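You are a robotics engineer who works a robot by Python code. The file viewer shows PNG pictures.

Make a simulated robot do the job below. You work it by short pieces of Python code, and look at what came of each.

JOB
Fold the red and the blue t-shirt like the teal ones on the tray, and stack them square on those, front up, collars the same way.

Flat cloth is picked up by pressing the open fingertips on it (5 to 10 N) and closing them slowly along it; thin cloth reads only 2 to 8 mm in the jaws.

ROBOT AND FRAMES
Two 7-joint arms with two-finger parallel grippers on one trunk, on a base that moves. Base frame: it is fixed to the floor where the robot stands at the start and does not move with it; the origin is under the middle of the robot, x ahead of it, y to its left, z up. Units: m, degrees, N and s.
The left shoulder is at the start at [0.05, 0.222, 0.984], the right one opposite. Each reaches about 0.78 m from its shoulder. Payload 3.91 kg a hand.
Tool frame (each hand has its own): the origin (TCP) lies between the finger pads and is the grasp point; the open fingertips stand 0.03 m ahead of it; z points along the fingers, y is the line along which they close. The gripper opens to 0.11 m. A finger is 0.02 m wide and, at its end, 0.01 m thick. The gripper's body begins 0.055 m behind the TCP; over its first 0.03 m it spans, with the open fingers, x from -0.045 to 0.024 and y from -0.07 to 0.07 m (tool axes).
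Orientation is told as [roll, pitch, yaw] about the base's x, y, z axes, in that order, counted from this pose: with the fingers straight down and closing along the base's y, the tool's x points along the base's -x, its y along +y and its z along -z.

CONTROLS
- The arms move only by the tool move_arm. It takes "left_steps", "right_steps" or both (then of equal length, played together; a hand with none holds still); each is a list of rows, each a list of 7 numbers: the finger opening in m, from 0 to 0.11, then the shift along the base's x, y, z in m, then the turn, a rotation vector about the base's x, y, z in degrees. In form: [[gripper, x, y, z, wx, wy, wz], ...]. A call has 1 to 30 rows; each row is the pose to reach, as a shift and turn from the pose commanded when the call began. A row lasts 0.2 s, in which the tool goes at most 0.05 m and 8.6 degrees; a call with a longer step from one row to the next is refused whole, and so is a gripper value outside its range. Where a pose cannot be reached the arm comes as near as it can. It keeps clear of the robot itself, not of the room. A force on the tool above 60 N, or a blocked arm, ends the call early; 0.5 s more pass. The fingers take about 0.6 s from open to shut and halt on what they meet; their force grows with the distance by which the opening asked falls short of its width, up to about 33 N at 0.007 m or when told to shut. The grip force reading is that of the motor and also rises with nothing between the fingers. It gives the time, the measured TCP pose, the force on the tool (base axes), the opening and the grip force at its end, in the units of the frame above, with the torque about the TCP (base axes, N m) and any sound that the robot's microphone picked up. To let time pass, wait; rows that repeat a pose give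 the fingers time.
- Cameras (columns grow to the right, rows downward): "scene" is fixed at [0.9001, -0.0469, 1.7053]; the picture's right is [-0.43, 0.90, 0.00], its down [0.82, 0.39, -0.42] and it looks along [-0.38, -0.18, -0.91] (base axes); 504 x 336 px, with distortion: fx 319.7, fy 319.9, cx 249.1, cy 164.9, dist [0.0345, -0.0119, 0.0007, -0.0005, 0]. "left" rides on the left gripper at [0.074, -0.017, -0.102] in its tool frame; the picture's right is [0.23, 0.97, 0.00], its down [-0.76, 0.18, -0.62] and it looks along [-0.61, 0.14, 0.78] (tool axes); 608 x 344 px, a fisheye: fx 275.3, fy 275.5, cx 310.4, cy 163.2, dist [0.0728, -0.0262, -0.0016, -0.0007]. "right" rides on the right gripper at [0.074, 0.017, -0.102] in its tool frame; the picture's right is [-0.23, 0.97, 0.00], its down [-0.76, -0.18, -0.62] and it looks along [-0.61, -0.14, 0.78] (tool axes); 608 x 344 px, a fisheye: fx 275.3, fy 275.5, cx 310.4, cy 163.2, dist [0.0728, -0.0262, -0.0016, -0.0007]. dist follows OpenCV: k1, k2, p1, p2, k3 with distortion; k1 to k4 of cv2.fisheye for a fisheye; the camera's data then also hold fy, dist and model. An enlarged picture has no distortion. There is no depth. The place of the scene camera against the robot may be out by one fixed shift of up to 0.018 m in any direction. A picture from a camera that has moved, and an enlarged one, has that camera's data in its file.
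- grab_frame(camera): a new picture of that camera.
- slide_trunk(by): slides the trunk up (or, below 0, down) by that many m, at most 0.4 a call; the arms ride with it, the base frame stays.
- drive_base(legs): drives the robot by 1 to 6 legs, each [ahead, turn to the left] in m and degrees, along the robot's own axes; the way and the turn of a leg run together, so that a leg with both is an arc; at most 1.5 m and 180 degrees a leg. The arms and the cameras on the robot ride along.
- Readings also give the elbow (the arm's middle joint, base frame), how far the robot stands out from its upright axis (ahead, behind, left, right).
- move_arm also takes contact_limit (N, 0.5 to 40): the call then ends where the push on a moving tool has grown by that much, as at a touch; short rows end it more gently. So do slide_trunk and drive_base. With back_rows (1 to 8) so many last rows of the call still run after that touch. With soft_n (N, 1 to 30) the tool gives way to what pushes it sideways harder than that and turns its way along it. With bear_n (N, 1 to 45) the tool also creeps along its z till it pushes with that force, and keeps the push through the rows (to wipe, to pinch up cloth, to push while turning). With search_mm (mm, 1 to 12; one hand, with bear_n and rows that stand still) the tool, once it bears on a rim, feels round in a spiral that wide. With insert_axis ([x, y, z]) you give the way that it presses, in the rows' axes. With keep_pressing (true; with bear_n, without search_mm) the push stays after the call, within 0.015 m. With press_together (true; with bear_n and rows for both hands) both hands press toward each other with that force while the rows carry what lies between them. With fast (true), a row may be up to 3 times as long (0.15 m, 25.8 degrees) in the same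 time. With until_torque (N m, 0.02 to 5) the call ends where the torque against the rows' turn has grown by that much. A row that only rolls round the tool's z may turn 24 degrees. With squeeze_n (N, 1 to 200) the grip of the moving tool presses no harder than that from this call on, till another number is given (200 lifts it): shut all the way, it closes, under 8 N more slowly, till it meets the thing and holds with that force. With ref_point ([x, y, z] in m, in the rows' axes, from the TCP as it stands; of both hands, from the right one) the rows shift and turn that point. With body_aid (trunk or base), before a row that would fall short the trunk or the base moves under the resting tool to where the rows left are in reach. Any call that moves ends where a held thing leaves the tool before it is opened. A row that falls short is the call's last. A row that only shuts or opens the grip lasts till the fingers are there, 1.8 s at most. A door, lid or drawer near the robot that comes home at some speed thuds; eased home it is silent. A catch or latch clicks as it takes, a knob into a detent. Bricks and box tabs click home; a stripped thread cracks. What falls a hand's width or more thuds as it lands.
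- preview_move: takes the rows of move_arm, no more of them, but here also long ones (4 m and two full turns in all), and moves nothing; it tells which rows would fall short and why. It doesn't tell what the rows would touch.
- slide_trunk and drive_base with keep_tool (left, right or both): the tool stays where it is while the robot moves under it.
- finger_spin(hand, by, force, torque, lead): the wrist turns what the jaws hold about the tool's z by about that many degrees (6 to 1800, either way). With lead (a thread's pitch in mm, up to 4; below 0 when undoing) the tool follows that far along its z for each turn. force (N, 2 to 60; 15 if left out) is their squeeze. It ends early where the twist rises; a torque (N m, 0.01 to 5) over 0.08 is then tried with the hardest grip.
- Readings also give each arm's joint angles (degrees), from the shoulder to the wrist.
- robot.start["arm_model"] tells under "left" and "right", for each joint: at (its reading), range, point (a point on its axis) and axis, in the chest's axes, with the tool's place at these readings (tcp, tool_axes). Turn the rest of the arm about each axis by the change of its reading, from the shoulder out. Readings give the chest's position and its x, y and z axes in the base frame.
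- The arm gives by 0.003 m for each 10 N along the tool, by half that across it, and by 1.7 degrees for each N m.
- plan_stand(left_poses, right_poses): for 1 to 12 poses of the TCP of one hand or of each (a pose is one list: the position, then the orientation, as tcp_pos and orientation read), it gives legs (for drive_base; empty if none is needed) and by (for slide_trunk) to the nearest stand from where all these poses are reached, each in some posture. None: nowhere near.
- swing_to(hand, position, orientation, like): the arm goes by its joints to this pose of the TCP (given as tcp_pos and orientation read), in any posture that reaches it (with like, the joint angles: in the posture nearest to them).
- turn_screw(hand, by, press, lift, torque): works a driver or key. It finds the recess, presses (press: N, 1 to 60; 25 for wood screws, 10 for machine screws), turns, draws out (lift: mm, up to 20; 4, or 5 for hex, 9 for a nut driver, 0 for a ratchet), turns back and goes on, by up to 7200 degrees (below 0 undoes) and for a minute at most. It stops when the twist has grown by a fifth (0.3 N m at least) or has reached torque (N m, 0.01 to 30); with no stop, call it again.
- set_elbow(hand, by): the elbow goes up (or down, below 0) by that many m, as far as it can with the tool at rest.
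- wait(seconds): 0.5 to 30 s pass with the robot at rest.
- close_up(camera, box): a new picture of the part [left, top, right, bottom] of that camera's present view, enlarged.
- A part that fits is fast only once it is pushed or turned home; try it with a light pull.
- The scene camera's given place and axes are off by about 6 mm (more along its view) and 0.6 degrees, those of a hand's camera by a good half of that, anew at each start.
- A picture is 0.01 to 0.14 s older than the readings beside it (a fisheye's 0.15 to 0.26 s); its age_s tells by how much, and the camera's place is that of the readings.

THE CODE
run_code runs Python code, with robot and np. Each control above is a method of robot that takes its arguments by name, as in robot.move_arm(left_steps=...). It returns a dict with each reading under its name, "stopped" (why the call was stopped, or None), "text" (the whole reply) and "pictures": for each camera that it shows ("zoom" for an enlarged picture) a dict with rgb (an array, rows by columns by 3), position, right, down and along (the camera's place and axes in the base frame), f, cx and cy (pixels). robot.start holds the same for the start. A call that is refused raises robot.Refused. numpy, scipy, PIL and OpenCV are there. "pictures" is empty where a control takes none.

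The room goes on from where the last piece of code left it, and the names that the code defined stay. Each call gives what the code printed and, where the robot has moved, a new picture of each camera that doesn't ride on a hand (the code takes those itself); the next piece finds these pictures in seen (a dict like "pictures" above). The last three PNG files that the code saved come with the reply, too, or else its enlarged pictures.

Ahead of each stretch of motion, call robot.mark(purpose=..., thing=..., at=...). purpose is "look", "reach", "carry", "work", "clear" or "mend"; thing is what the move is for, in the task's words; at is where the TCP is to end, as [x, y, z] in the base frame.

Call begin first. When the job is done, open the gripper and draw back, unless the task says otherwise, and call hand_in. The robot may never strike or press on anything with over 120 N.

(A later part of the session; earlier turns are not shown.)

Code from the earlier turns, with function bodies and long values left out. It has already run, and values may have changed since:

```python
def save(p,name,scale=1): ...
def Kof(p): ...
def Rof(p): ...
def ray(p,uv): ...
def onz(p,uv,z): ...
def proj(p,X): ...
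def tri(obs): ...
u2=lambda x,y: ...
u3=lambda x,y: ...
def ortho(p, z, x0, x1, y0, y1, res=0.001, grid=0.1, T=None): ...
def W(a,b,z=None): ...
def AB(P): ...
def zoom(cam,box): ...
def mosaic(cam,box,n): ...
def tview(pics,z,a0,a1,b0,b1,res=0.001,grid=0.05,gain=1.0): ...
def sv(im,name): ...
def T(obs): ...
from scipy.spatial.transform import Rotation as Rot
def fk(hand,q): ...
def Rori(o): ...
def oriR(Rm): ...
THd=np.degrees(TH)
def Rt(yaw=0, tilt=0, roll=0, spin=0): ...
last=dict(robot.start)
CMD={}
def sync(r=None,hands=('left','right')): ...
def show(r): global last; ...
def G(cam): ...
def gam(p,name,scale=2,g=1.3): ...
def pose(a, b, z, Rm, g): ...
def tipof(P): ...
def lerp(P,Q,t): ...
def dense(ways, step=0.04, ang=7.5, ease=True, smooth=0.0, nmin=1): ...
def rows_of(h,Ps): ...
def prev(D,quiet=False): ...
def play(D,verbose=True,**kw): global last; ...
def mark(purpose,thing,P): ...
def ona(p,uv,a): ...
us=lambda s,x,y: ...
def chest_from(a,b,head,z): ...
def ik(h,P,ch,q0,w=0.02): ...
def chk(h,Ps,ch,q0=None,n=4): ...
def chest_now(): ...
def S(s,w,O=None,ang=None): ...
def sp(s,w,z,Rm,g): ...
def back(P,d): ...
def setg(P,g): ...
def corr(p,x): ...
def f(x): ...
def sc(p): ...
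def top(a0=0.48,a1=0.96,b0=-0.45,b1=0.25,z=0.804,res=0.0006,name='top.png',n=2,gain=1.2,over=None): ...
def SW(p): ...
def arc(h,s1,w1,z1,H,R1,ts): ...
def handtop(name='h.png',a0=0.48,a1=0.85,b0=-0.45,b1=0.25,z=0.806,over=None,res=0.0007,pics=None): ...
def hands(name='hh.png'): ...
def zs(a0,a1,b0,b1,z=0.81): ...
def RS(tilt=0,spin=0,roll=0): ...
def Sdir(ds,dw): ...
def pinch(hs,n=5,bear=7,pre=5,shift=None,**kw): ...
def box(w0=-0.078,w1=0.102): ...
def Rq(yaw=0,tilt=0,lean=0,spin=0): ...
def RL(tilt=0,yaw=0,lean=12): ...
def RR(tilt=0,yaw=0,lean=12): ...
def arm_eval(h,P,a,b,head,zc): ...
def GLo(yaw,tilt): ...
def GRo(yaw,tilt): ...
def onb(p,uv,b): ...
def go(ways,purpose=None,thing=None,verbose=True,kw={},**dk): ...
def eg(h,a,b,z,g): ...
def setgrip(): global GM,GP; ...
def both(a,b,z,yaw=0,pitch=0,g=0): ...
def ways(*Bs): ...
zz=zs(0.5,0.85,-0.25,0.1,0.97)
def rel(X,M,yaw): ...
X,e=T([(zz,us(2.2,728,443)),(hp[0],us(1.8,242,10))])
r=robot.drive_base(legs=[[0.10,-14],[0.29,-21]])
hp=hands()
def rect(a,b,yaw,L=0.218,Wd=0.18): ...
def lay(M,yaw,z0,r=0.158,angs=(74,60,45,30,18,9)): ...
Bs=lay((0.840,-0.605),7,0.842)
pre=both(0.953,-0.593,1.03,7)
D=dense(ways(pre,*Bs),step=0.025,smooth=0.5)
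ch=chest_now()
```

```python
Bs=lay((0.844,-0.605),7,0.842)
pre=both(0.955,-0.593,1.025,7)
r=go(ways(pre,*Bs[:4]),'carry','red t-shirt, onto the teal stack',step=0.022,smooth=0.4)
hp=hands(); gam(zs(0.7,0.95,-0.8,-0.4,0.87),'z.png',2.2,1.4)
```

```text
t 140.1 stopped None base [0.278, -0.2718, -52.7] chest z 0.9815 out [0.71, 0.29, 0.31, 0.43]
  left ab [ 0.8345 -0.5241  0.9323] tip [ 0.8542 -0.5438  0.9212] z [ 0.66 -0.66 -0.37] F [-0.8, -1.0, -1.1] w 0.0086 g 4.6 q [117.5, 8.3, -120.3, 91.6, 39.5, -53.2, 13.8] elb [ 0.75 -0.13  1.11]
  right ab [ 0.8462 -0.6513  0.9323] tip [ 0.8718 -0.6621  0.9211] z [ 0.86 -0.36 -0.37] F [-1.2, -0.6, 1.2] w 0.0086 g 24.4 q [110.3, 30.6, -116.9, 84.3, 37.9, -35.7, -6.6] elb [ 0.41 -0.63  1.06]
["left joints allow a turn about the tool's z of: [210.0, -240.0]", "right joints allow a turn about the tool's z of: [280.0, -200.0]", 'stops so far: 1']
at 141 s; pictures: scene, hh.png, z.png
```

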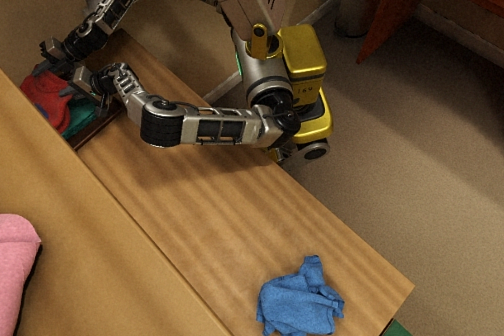

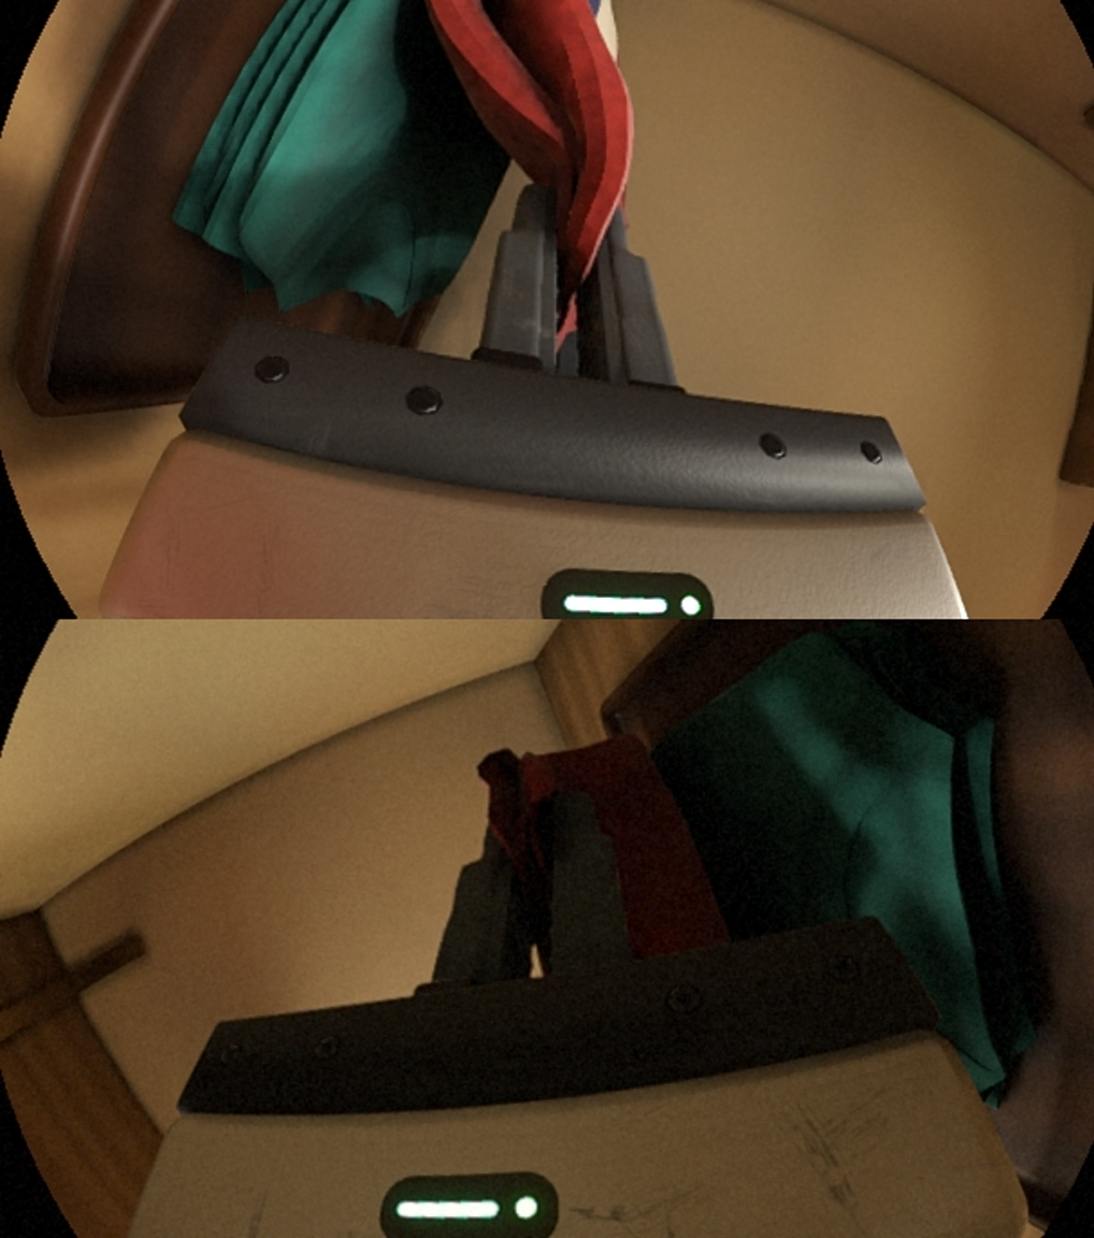

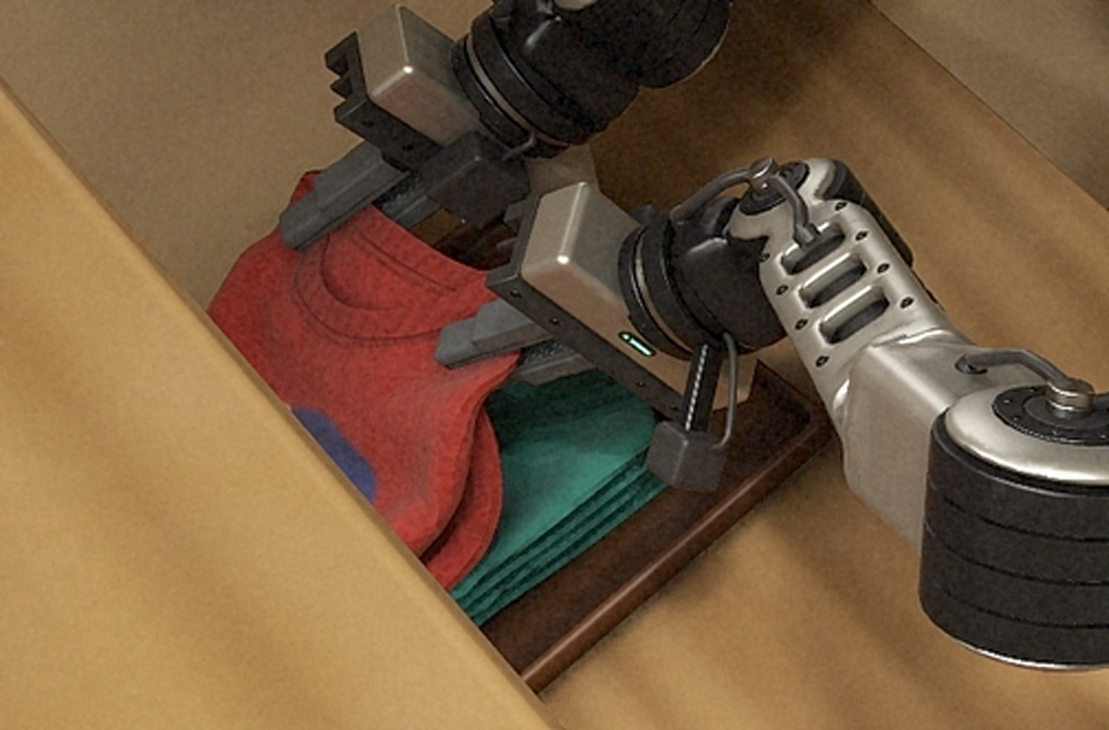

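```python
r=go(ways(Bs[4],both(0.843,-0.605,0.863,7)),step=0.02)
hp=hands(); gam(zs(0.7,0.95,-0.8,-0.4,0.87),'z.png',2.2,1.4)
_=top(a0=0.70,a1=0.96,b0=-0.80,b1=-0.42,z=0.86,res=0.0004,n=1,gain=1.5,over=rect(0.791,-0.606,6))
```

```text
t 142.0 stopped None base [0.278, -0.2718, -52.7] chest z 0.9815 out [0.7, 0.29, 0.29, 0.45]
  left ab [ 0.8144 -0.5258  0.8743] tip [ 0.8342 -0.5454  0.8632] z [ 0.66 -0.66 -0.37] F [-0.3, -1.4, -0.8] w 0.0086 g 4.1 q [111.7, 5.0, -123.0, 93.3, 31.3, -57.5, 22.3] elb [ 0.75 -0.16  1.08]
  right ab [ 0.826  -0.6533  0.8741] tip [ 0.8517 -0.664   0.8629] z [ 0.86 -0.36 -0.37] F [-0.5, -0.2, 0.1] w 0.0086 g 24.4 q [102.1, 34.9, -114.7, 89.2, 24.4, -37.7, 0.5] elb [ 0.39 -0.65  1.03]
["left joints allow a turn about the tool's z of: [220.0, -240.0]", "right joints allow a turn about the tool's z of: [280.0, -210.0]", 'stops so far: 1']
at 142 s; pictures: scene, hh.png, z.png, top.png
```

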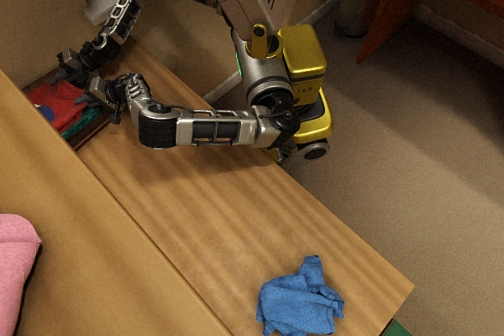

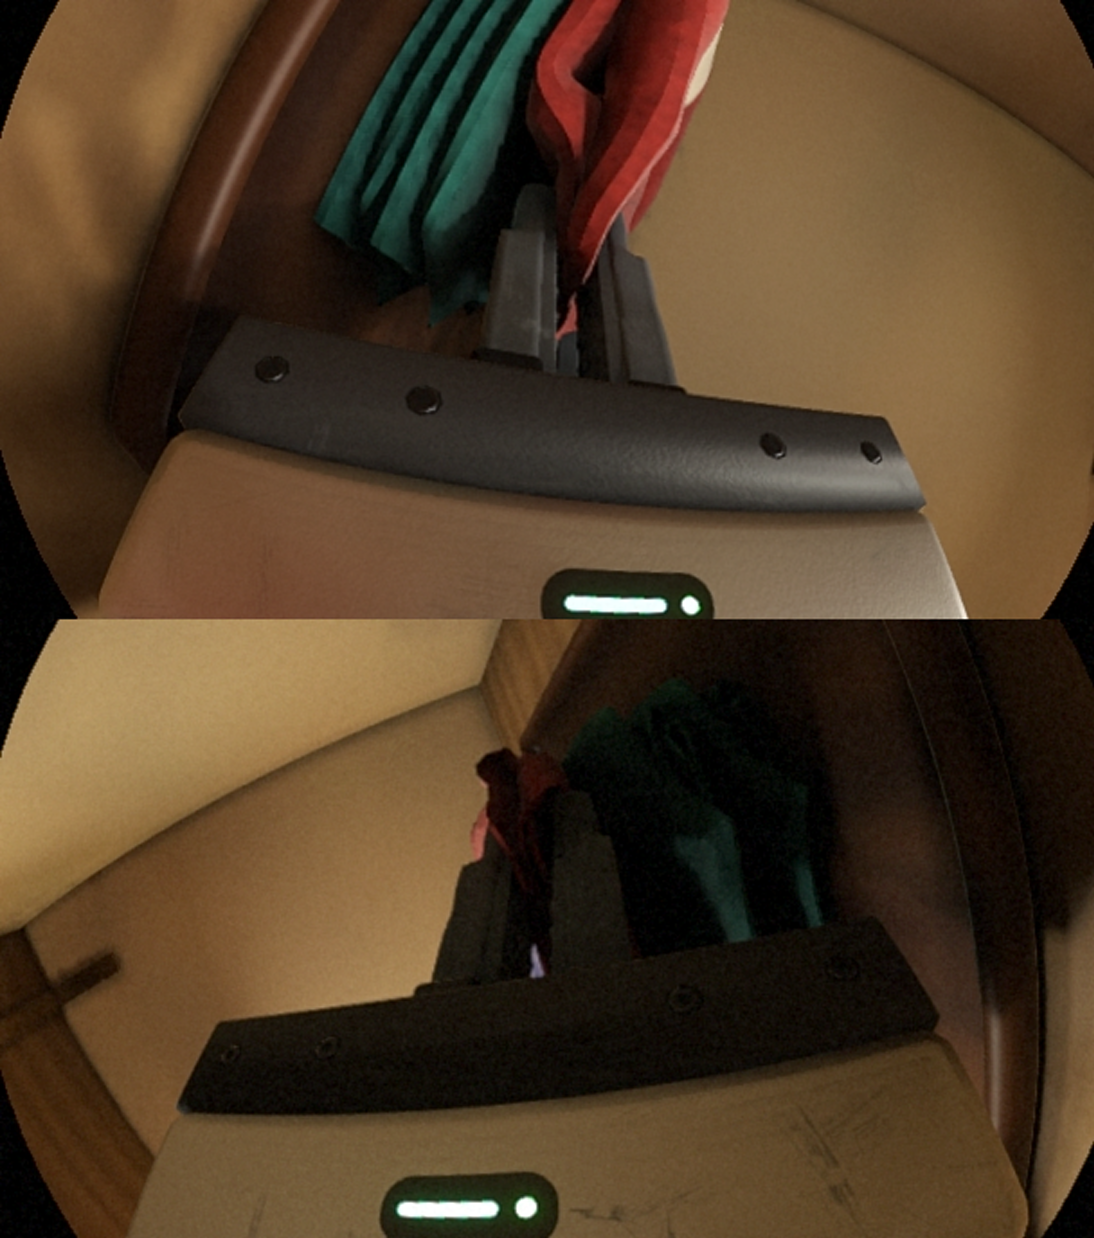

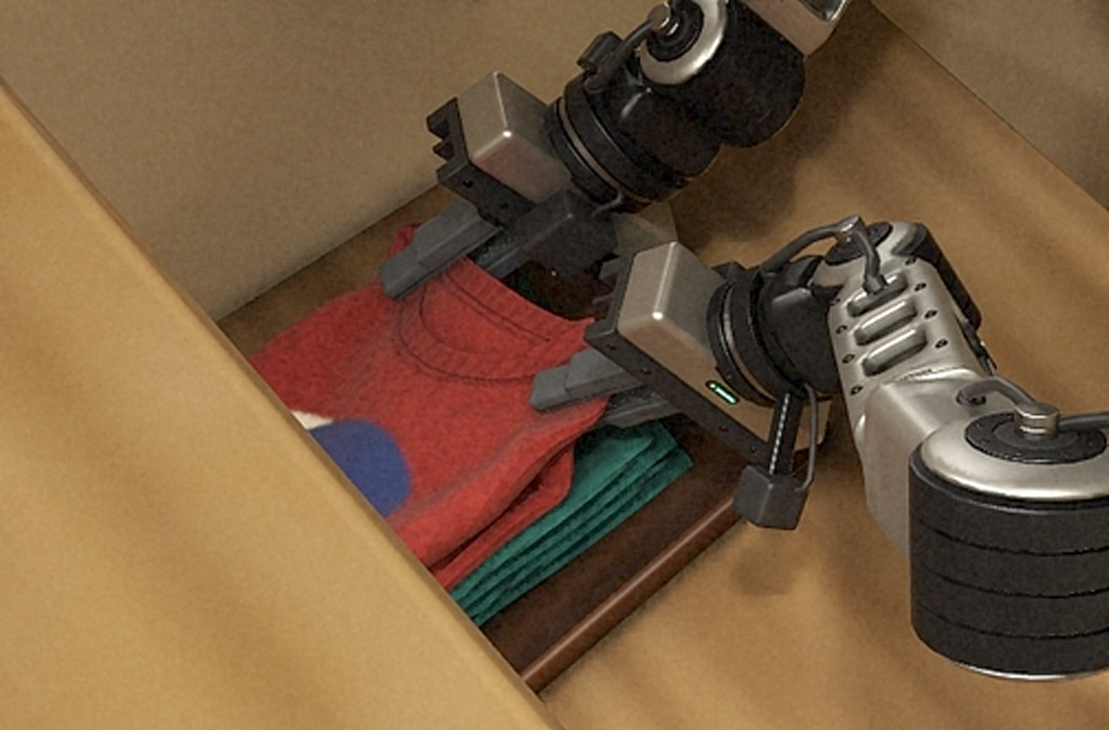

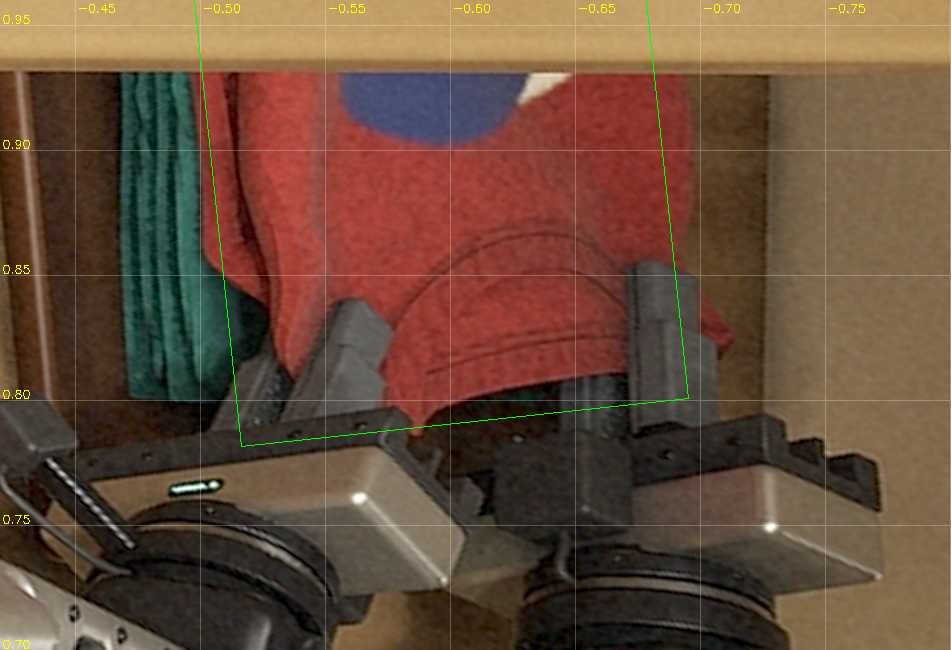

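```python
B=both(0.841,-0.602,0.863,7)
D={h:[B[h],setg(B[h],0.024)] for h in B}; r=play(D,verbose=False)
def off(P,da,db,dz,g=None): return (P[0]+W(da,db,dz),P[1],P[2] if g is None else g)
Wy={'left':[off(CMD['left'],-0.035,0.02,0.0),off(CMD['left'],-0.065,0.045,0.008),off(CMD['left'],-0.085,0.09,0.07)],
    'right':[off(CMD['right'],-0.04,0.004,0.0),off(CMD['right'],-0.075,0.015,0.008),off(CMD['right'],-0.09,0.06,0.07)]}
r=go(Wy,'clear','red t-shirt, on the stack',step=0.022,smooth=0.4)
hp=hands(); gam(zs(0.7,0.95,-0.8,-0.4,0.87),'z.png',2.2,1.4)
handtop(a0=0.72,a1=1.08,b0=-0.78,b1=-0.40,pics=hp,z=0.855,res=0.0007,over=rect(0.791,-0.606,6))
```

```text
["left joints allow a turn about the tool's z of: [220.0, -240.0]", "right joints allow a turn about the tool's z of: [280.0, -210.0]", 'stops so far: 1']
t 150.1 stopped None base [0.278, -0.2718, -52.8] chest z 0.9818 out [0.59, 0.29, 0.34, 0.49]
  left ab [ 0.7275 -0.4331  0.9445] tip [ 0.7472 -0.4528  0.9334] z [ 0.66 -0.66 -0.37] F [0.4, -0.2, -1.9] w 0.0234 g 0.1 q [126.5, 13.9, -115.0, 123.2, 41.3, -73.7, 25.7] elb [ 0.75 -0.1   1.15]
  right ab [ 0.734  -0.5904  0.944 ] tip [ 0.7597 -0.6012  0.9328] z [ 0.86 -0.36 -0.37] F [-2.3, -1.4, -2.6] w 0.0246 g 0.0 q [116.6, 46.6, -114.7, 118.3, 32.2, -53.7, -0.3] elb [ 0.32 -0.66  1.07]
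["left joints allow a turn about the tool's z of: [250.0, -250.0]", "right joints allow a turn about the tool's z of: [270.0, -200.0]", 'stops so far: 1']
at 150 s; pictures: scene, hh.png, z.png, h.png
```

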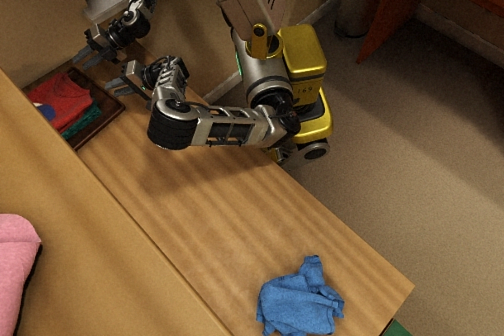

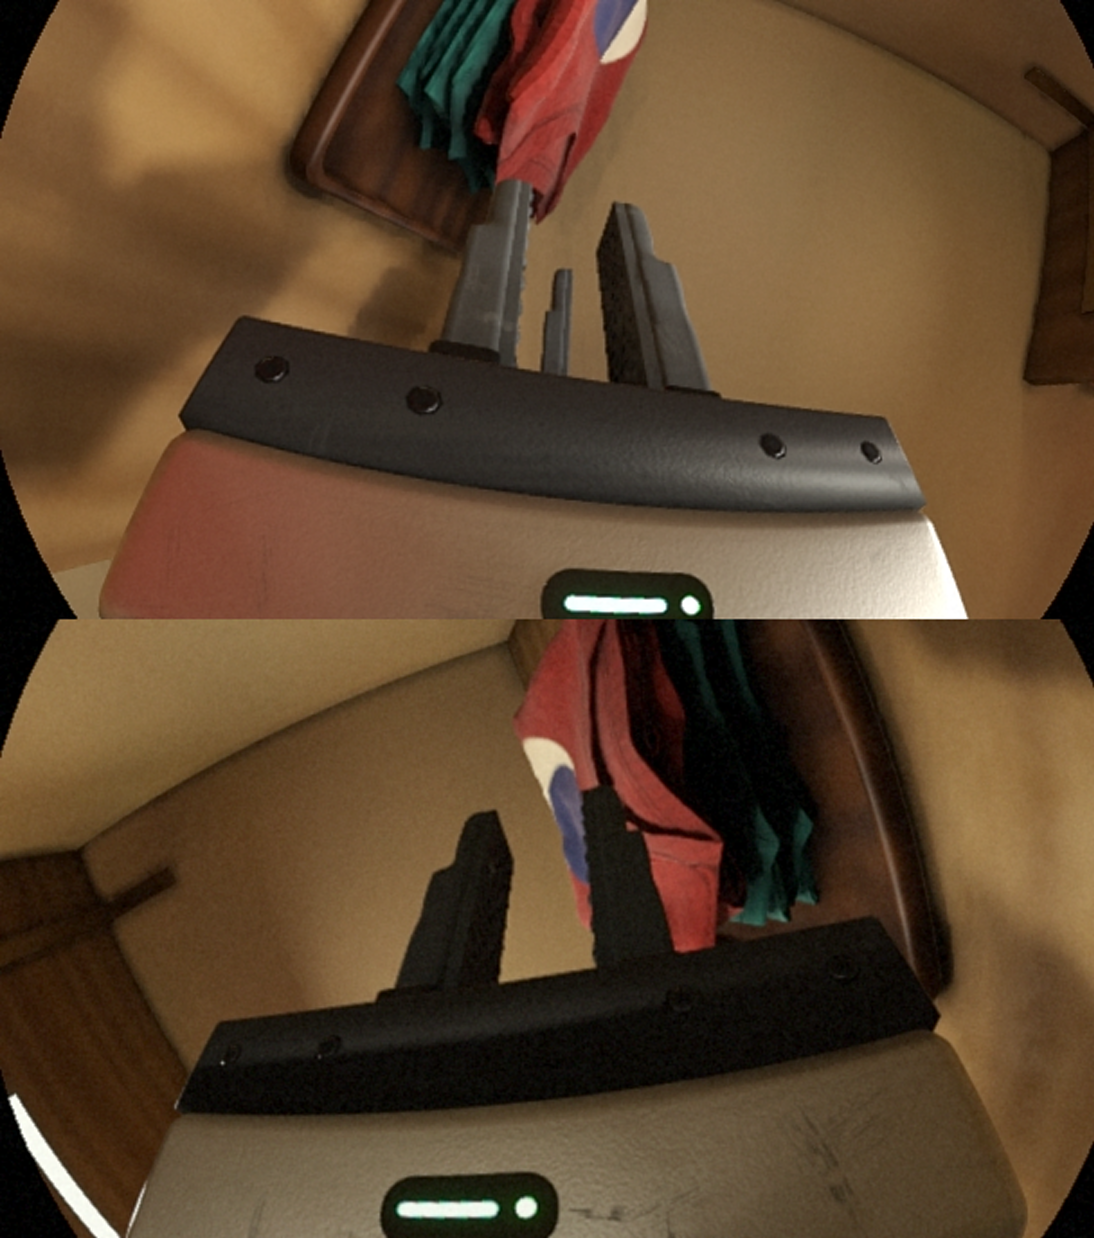

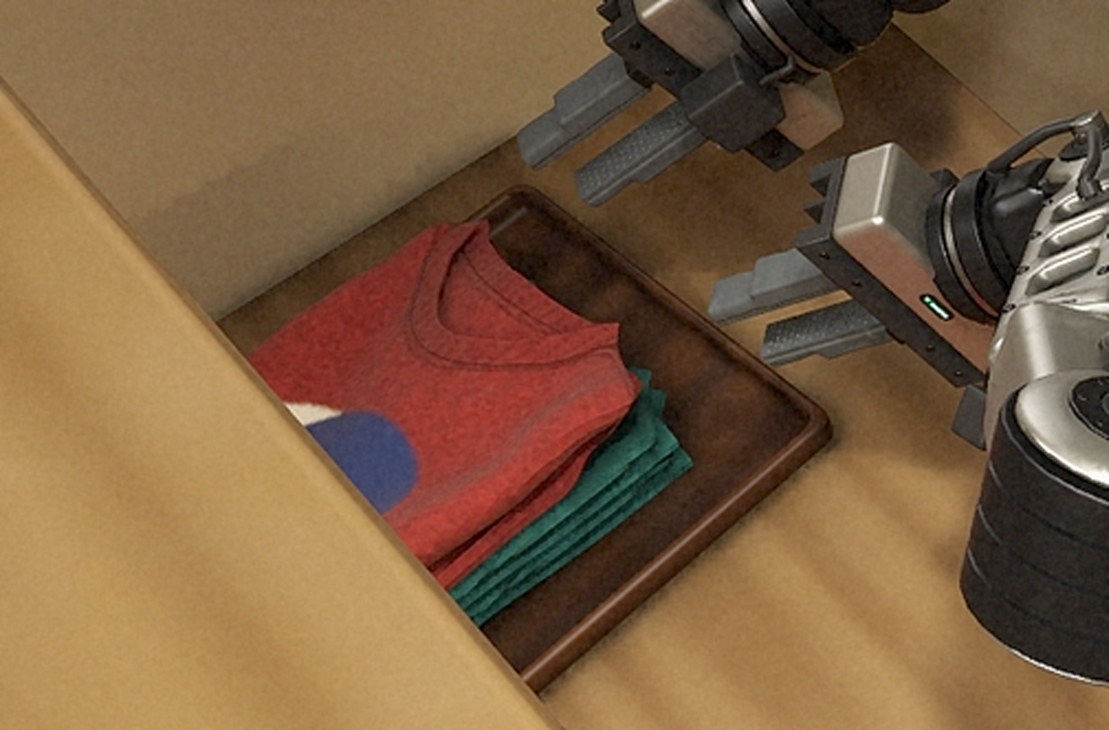

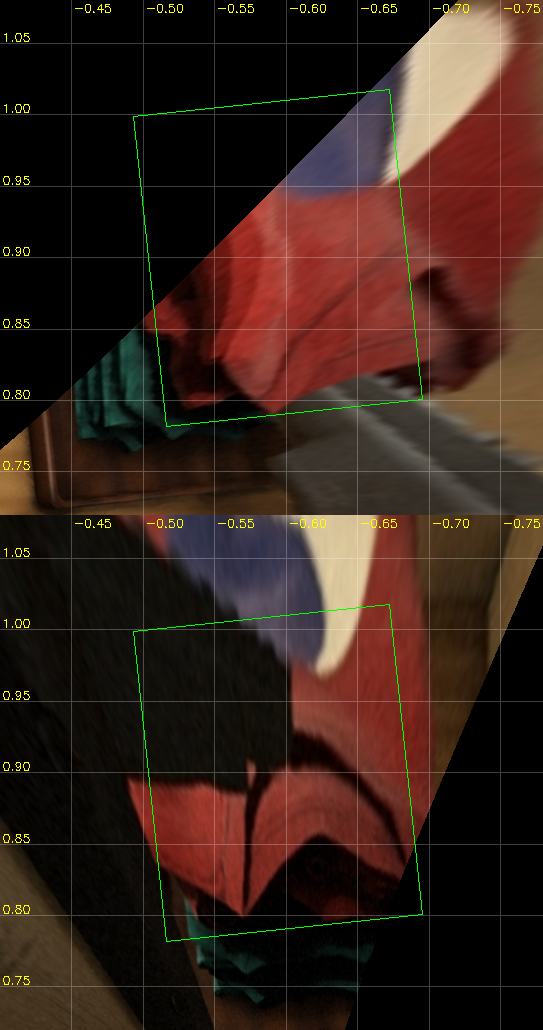

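```python
zz=zs(0.7,0.95,-0.8,-0.4,0.87)
print('collar L',T([(zz,us(2.2,618,325)),(hp[1],us(1.8,720,843-619))]))
print('collar R',T([(zz,us(2.2,487,221)),(hp[0],us(1.8,540,222))]))
print('print near edge',T([(zz,us(2.2,340,413)),(hp[1],us(1.8,560,768-619)),(hp[0],us(1.8,602,60))]))
a=zoom('left',[190,0,390,150]); gam(a,'z.png',1.6,1.4)
b1=sc(zoom('scene',[250,250,352,335])); gam(b1,'b1.png',2.5,1.2)
sv(tview(b1,0.83,0.6,0.93,0.18,0.5,0.0003,gain=1.2),'b2.png')
```

```text
collar L (array([ 0.781, -0.572,  0.864]), [0.0028, 0.0028])
collar R (array([ 0.794, -0.667,  0.873]), [0.0025, 0.0025])
print near edge (array([ 0.916, -0.62 ,  0.875]), [0.005, 0.007, 0.0033])
at 150 s; pictures: z.png, b1.png, b2.png
```

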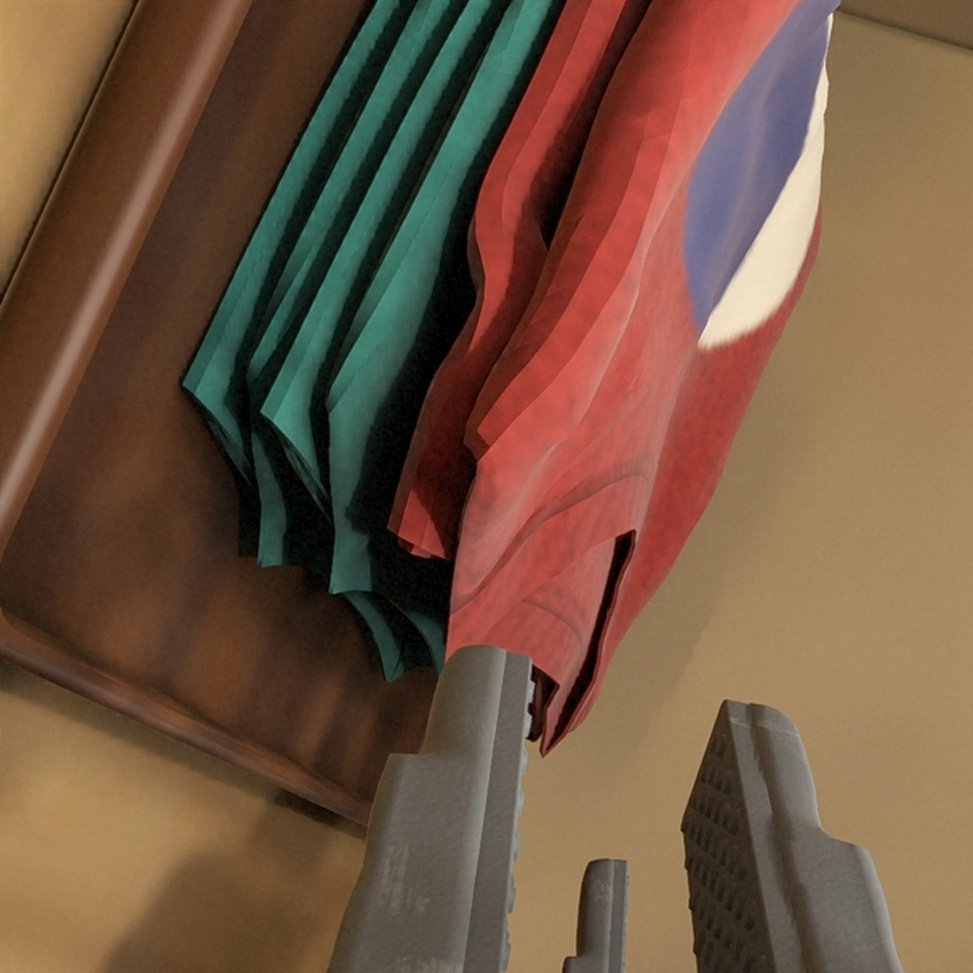

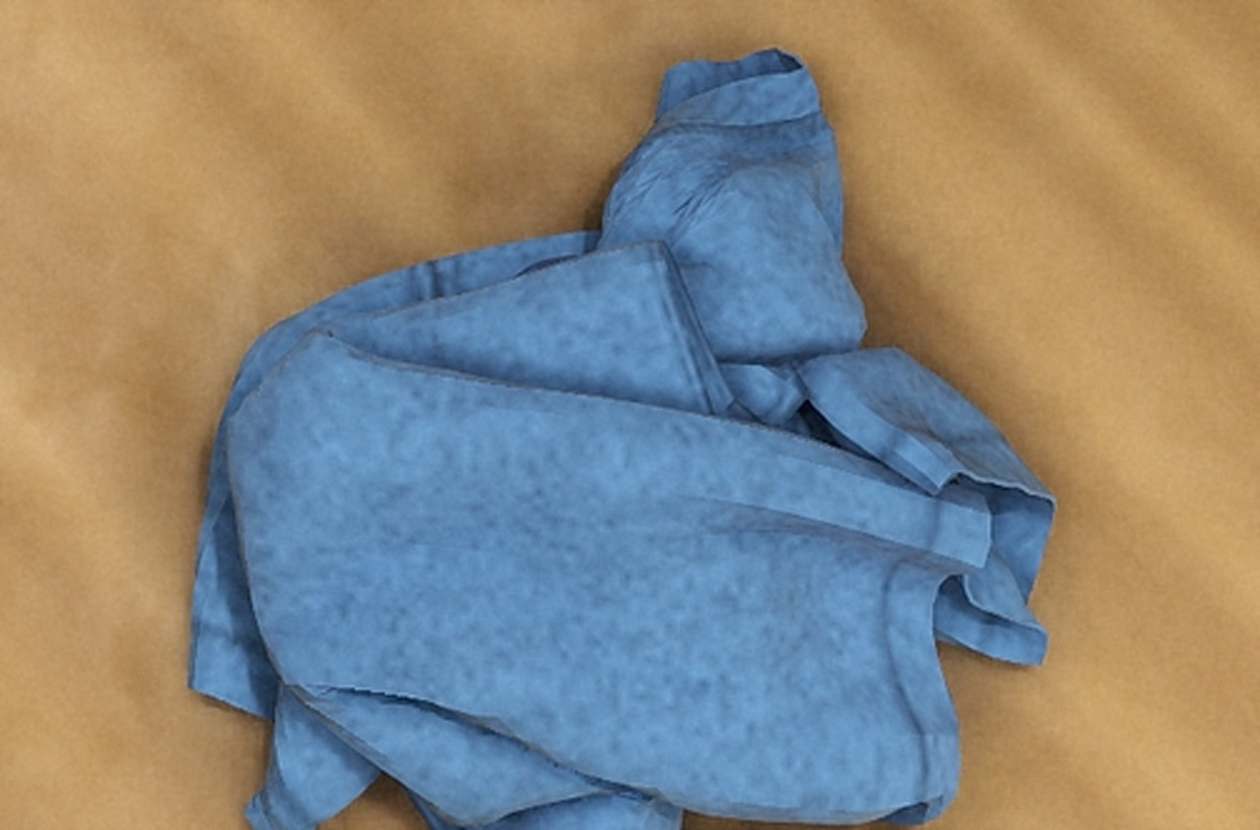

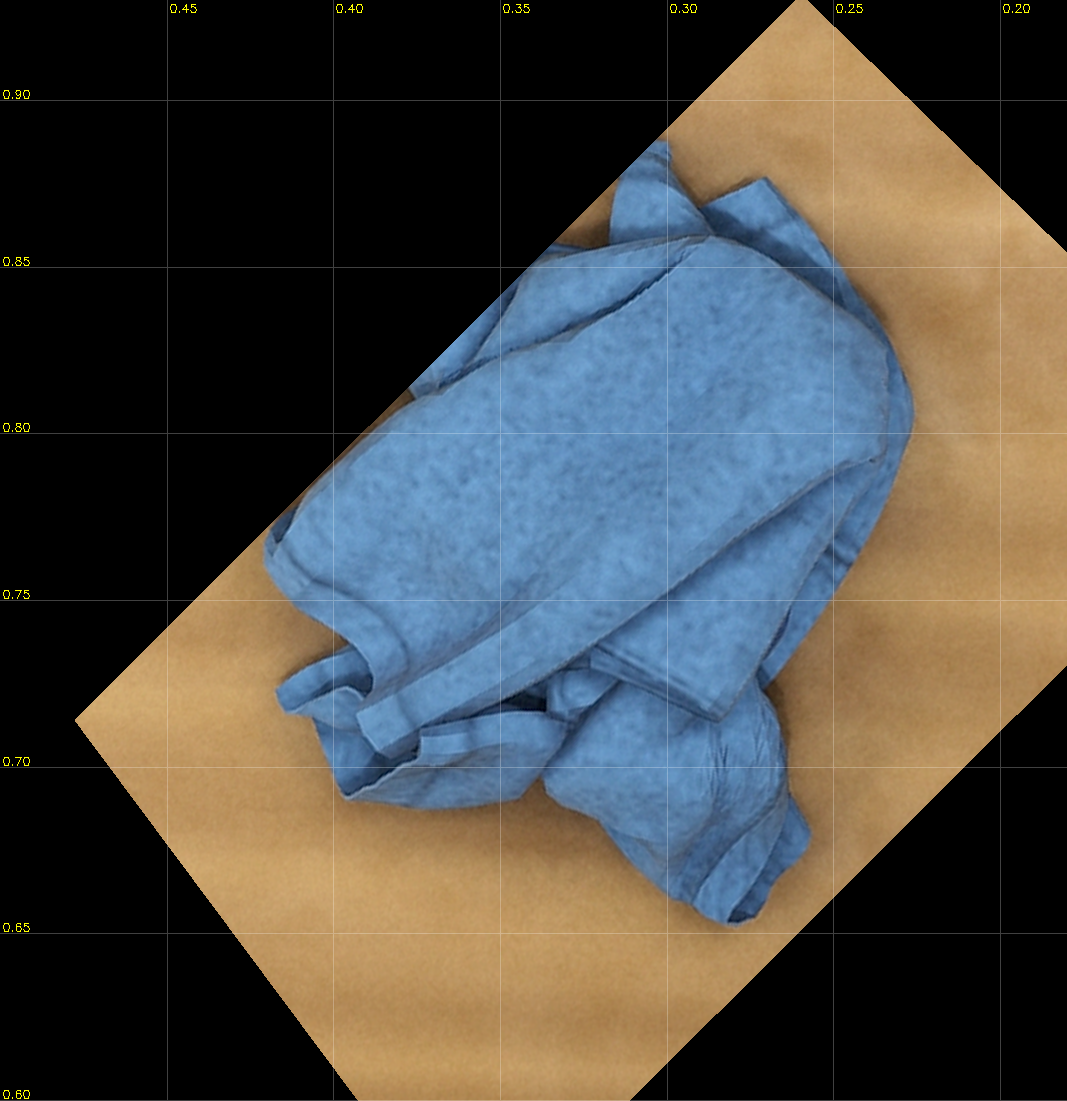

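```python
def sim_drive(p,legs):
    a,b,h=p
    for d,t in legs:
        ch_=d*(np.sinc(np.radians(t)/2/np.pi)); a+=ch_*np.cos(np.radians(h+t/2)); b+=ch_*np.sin(np.radians(h+t/2)); h+=t
    return np.round([a,b,h],3)
def stand():
    x,y,h=last['robot x, y, heading']; q=AB(np.array([x,y,0])); return (q[0],q[1],h-THd)
print(stand(),sim_drive(stand(),[[-0.42,-22]]),sim_drive(stand(),[[-0.42,-22],[0.0,45],[0.17,15]]))
robot.mark(purpose='reach',thing='blue t-shirt',at=[float(v) for v in W(0.62,0.15,1.05)])
r=robot.drive_base(legs=[[-0.42,-22],[0.0,45]]); show(r); sync(r); print(stand())
```

```text
(np.float64(0.35295396967730774), np.float64(-0.16304212734453052), np.float64(-33.239999999999995)) [ 5.400e-02  1.280e-01 -5.524e+01] [0.223 0.12  4.76 ]
t 154.7 stopped None base [0.0954, 0.0956, -29.9] chest z 0.9818 out [0.59, 0.29, 0.34, 0.49]
  left ab [0.5094 0.0242 0.9441] tip [0.5353 0.0139 0.933 ] z [ 0.86 -0.34 -0.37] F [-0.7, -0.2, -1.1] w 0.0234 g 0.1 q [126.4, 14.0, -115.0, 123.2, 41.2, -73.7, 25.6] elb [0.39 0.34 1.15]
  right ab [ 0.5777 -0.1181  0.9438] tip [ 0.6055 -0.1178  0.9326] z [ 0.93  0.01 -0.37] F [-1.0, -1.7, -1.2] w 0.0246 g 0.0 q [116.5, 46.5, -114.6, 118.2, 32.1, -53.8, -0.3] elb [ 0.23 -0.34  1.07]
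(np.float64(0.057888312725382945), np.float64(0.12202238831381831), np.float64(-10.34))
at 155 s; pictures: scene
```

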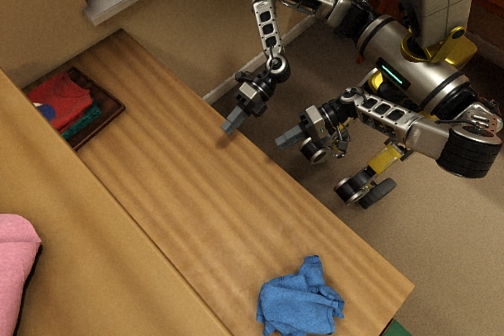

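```python
r=robot.drive_base(legs=[[0.17,17]]); show(r); sync(r); print(stand())
r=go({'left':[pose(0.66,0.24,0.99,Rt(-15,35,0,-45),0.06),pose(0.68,0.36,0.99,Rt(0,8,0,-10),0.11)],'right':[pose(0.75,0.04,0.97,Rt(20,40,0,70),0.06),pose(0.74,0.15,0.96,Rt(60,12,0,0),0.11)]},'reach','blue t-shirt',smooth=0.8)
hp=hands()
```

```text
t 156.5 stopped None base [0.2586, 0.0283, -12.6] chest z 0.9818 out [0.59, 0.29, 0.34, 0.49]
  left ab [0.6908 0.1555 0.9442] tip [0.7185 0.1533 0.933 ] z [ 0.92 -0.08 -0.37] F [-0.9, -0.6, -2.4] w 0.0234 g 0.1 q [126.4, 14.1, -115.0, 123.2, 41.2, -73.8, 25.6] elb [0.49 0.42 1.15]
  right ab [0.7974 0.039  0.9438] tip [0.8239 0.0474 0.9326] z [ 0.88  0.28 -0.37] F [-0.4, -1.8, -0.4] w 0.0246 g 0.0 q [116.4, 46.6, -114.5, 118.2, 32.1, -53.8, -0.3] elb [ 0.53 -0.28  1.07]
(np.float64(0.23420189452734896), np.float64(0.11324452569462468), np.float64(6.959999999999999))
t 160.3 stopped None base [0.2591, 0.0281, -12.6] chest z 0.9823 out [0.57, 0.29, 0.46, 0.35]
  left ab [0.6757 0.3601 1.0196] tip [0.6799 0.3601 0.9899] z [ 0.14  0.   -0.99] F [1.1, -0.2, 0.3] w 0.1096 g 0.2 q [130.7, 37.5, -106.4, 86.2, 115.9, -95.5, 29.7] elb [0.42 0.53 1.14]
  right ab [0.7372 0.1452 0.9895] tip [0.7403 0.1506 0.9602] z [ 0.1   0.18 -0.98] F [-1.3, -1.4, 1.1] w 0.11 g 0.1 q [121.1, 15.4, -101.7, 71.0, 119.0, -85.2, 1.0] elb [ 0.57 -0.13  1.13]
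["left joints allow a turn about the tool's z of: [200.0, -160.0]", "right joints allow a turn about the tool's z of: [190.0, -170.0]", 'stops so far: 1']
at 160 s; pictures: scene, hh.png
```

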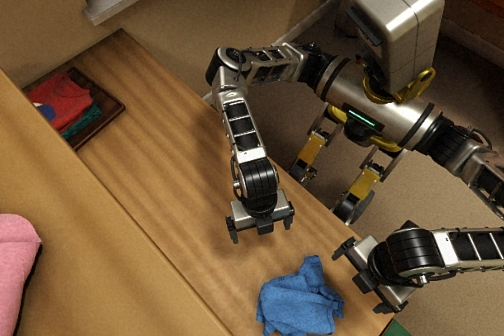

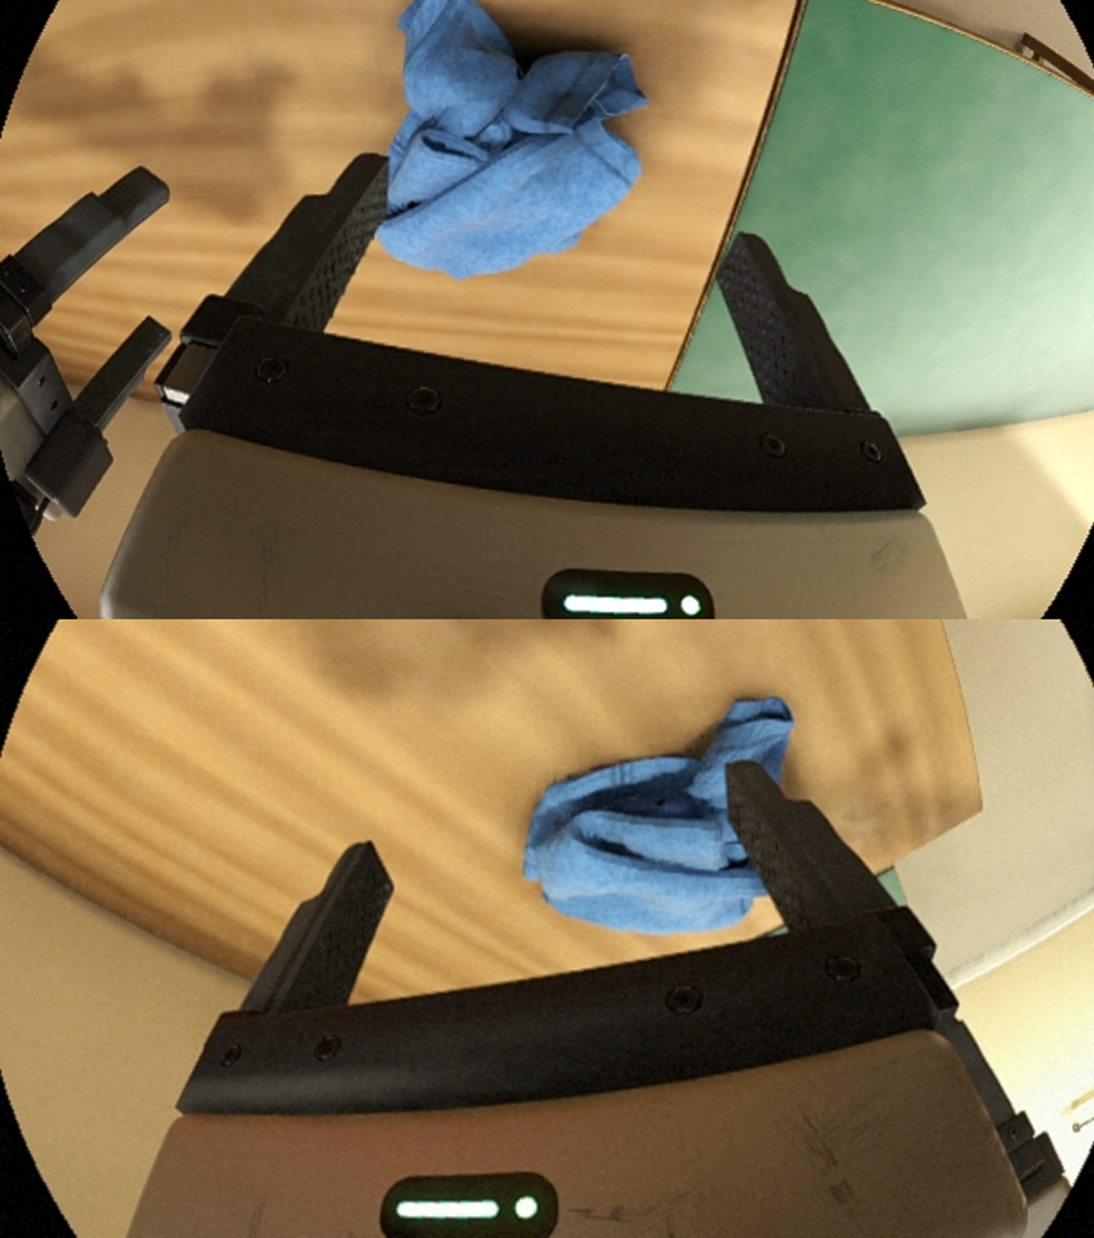

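```python
hl=zoom('left',[200,0,370,160]); hr=zoom('right',[280,30,450,180]); gam(hl,'hl.png',2,1.1); gam(hr,'hr.png',2,1.1)
hs=sc(zoom('scene',[250,250,352,335])); gam(hs,'hs.png',2.5,1.1)
```

```text
at 160 s; pictures: hl.png, hr.png, hs.png
```

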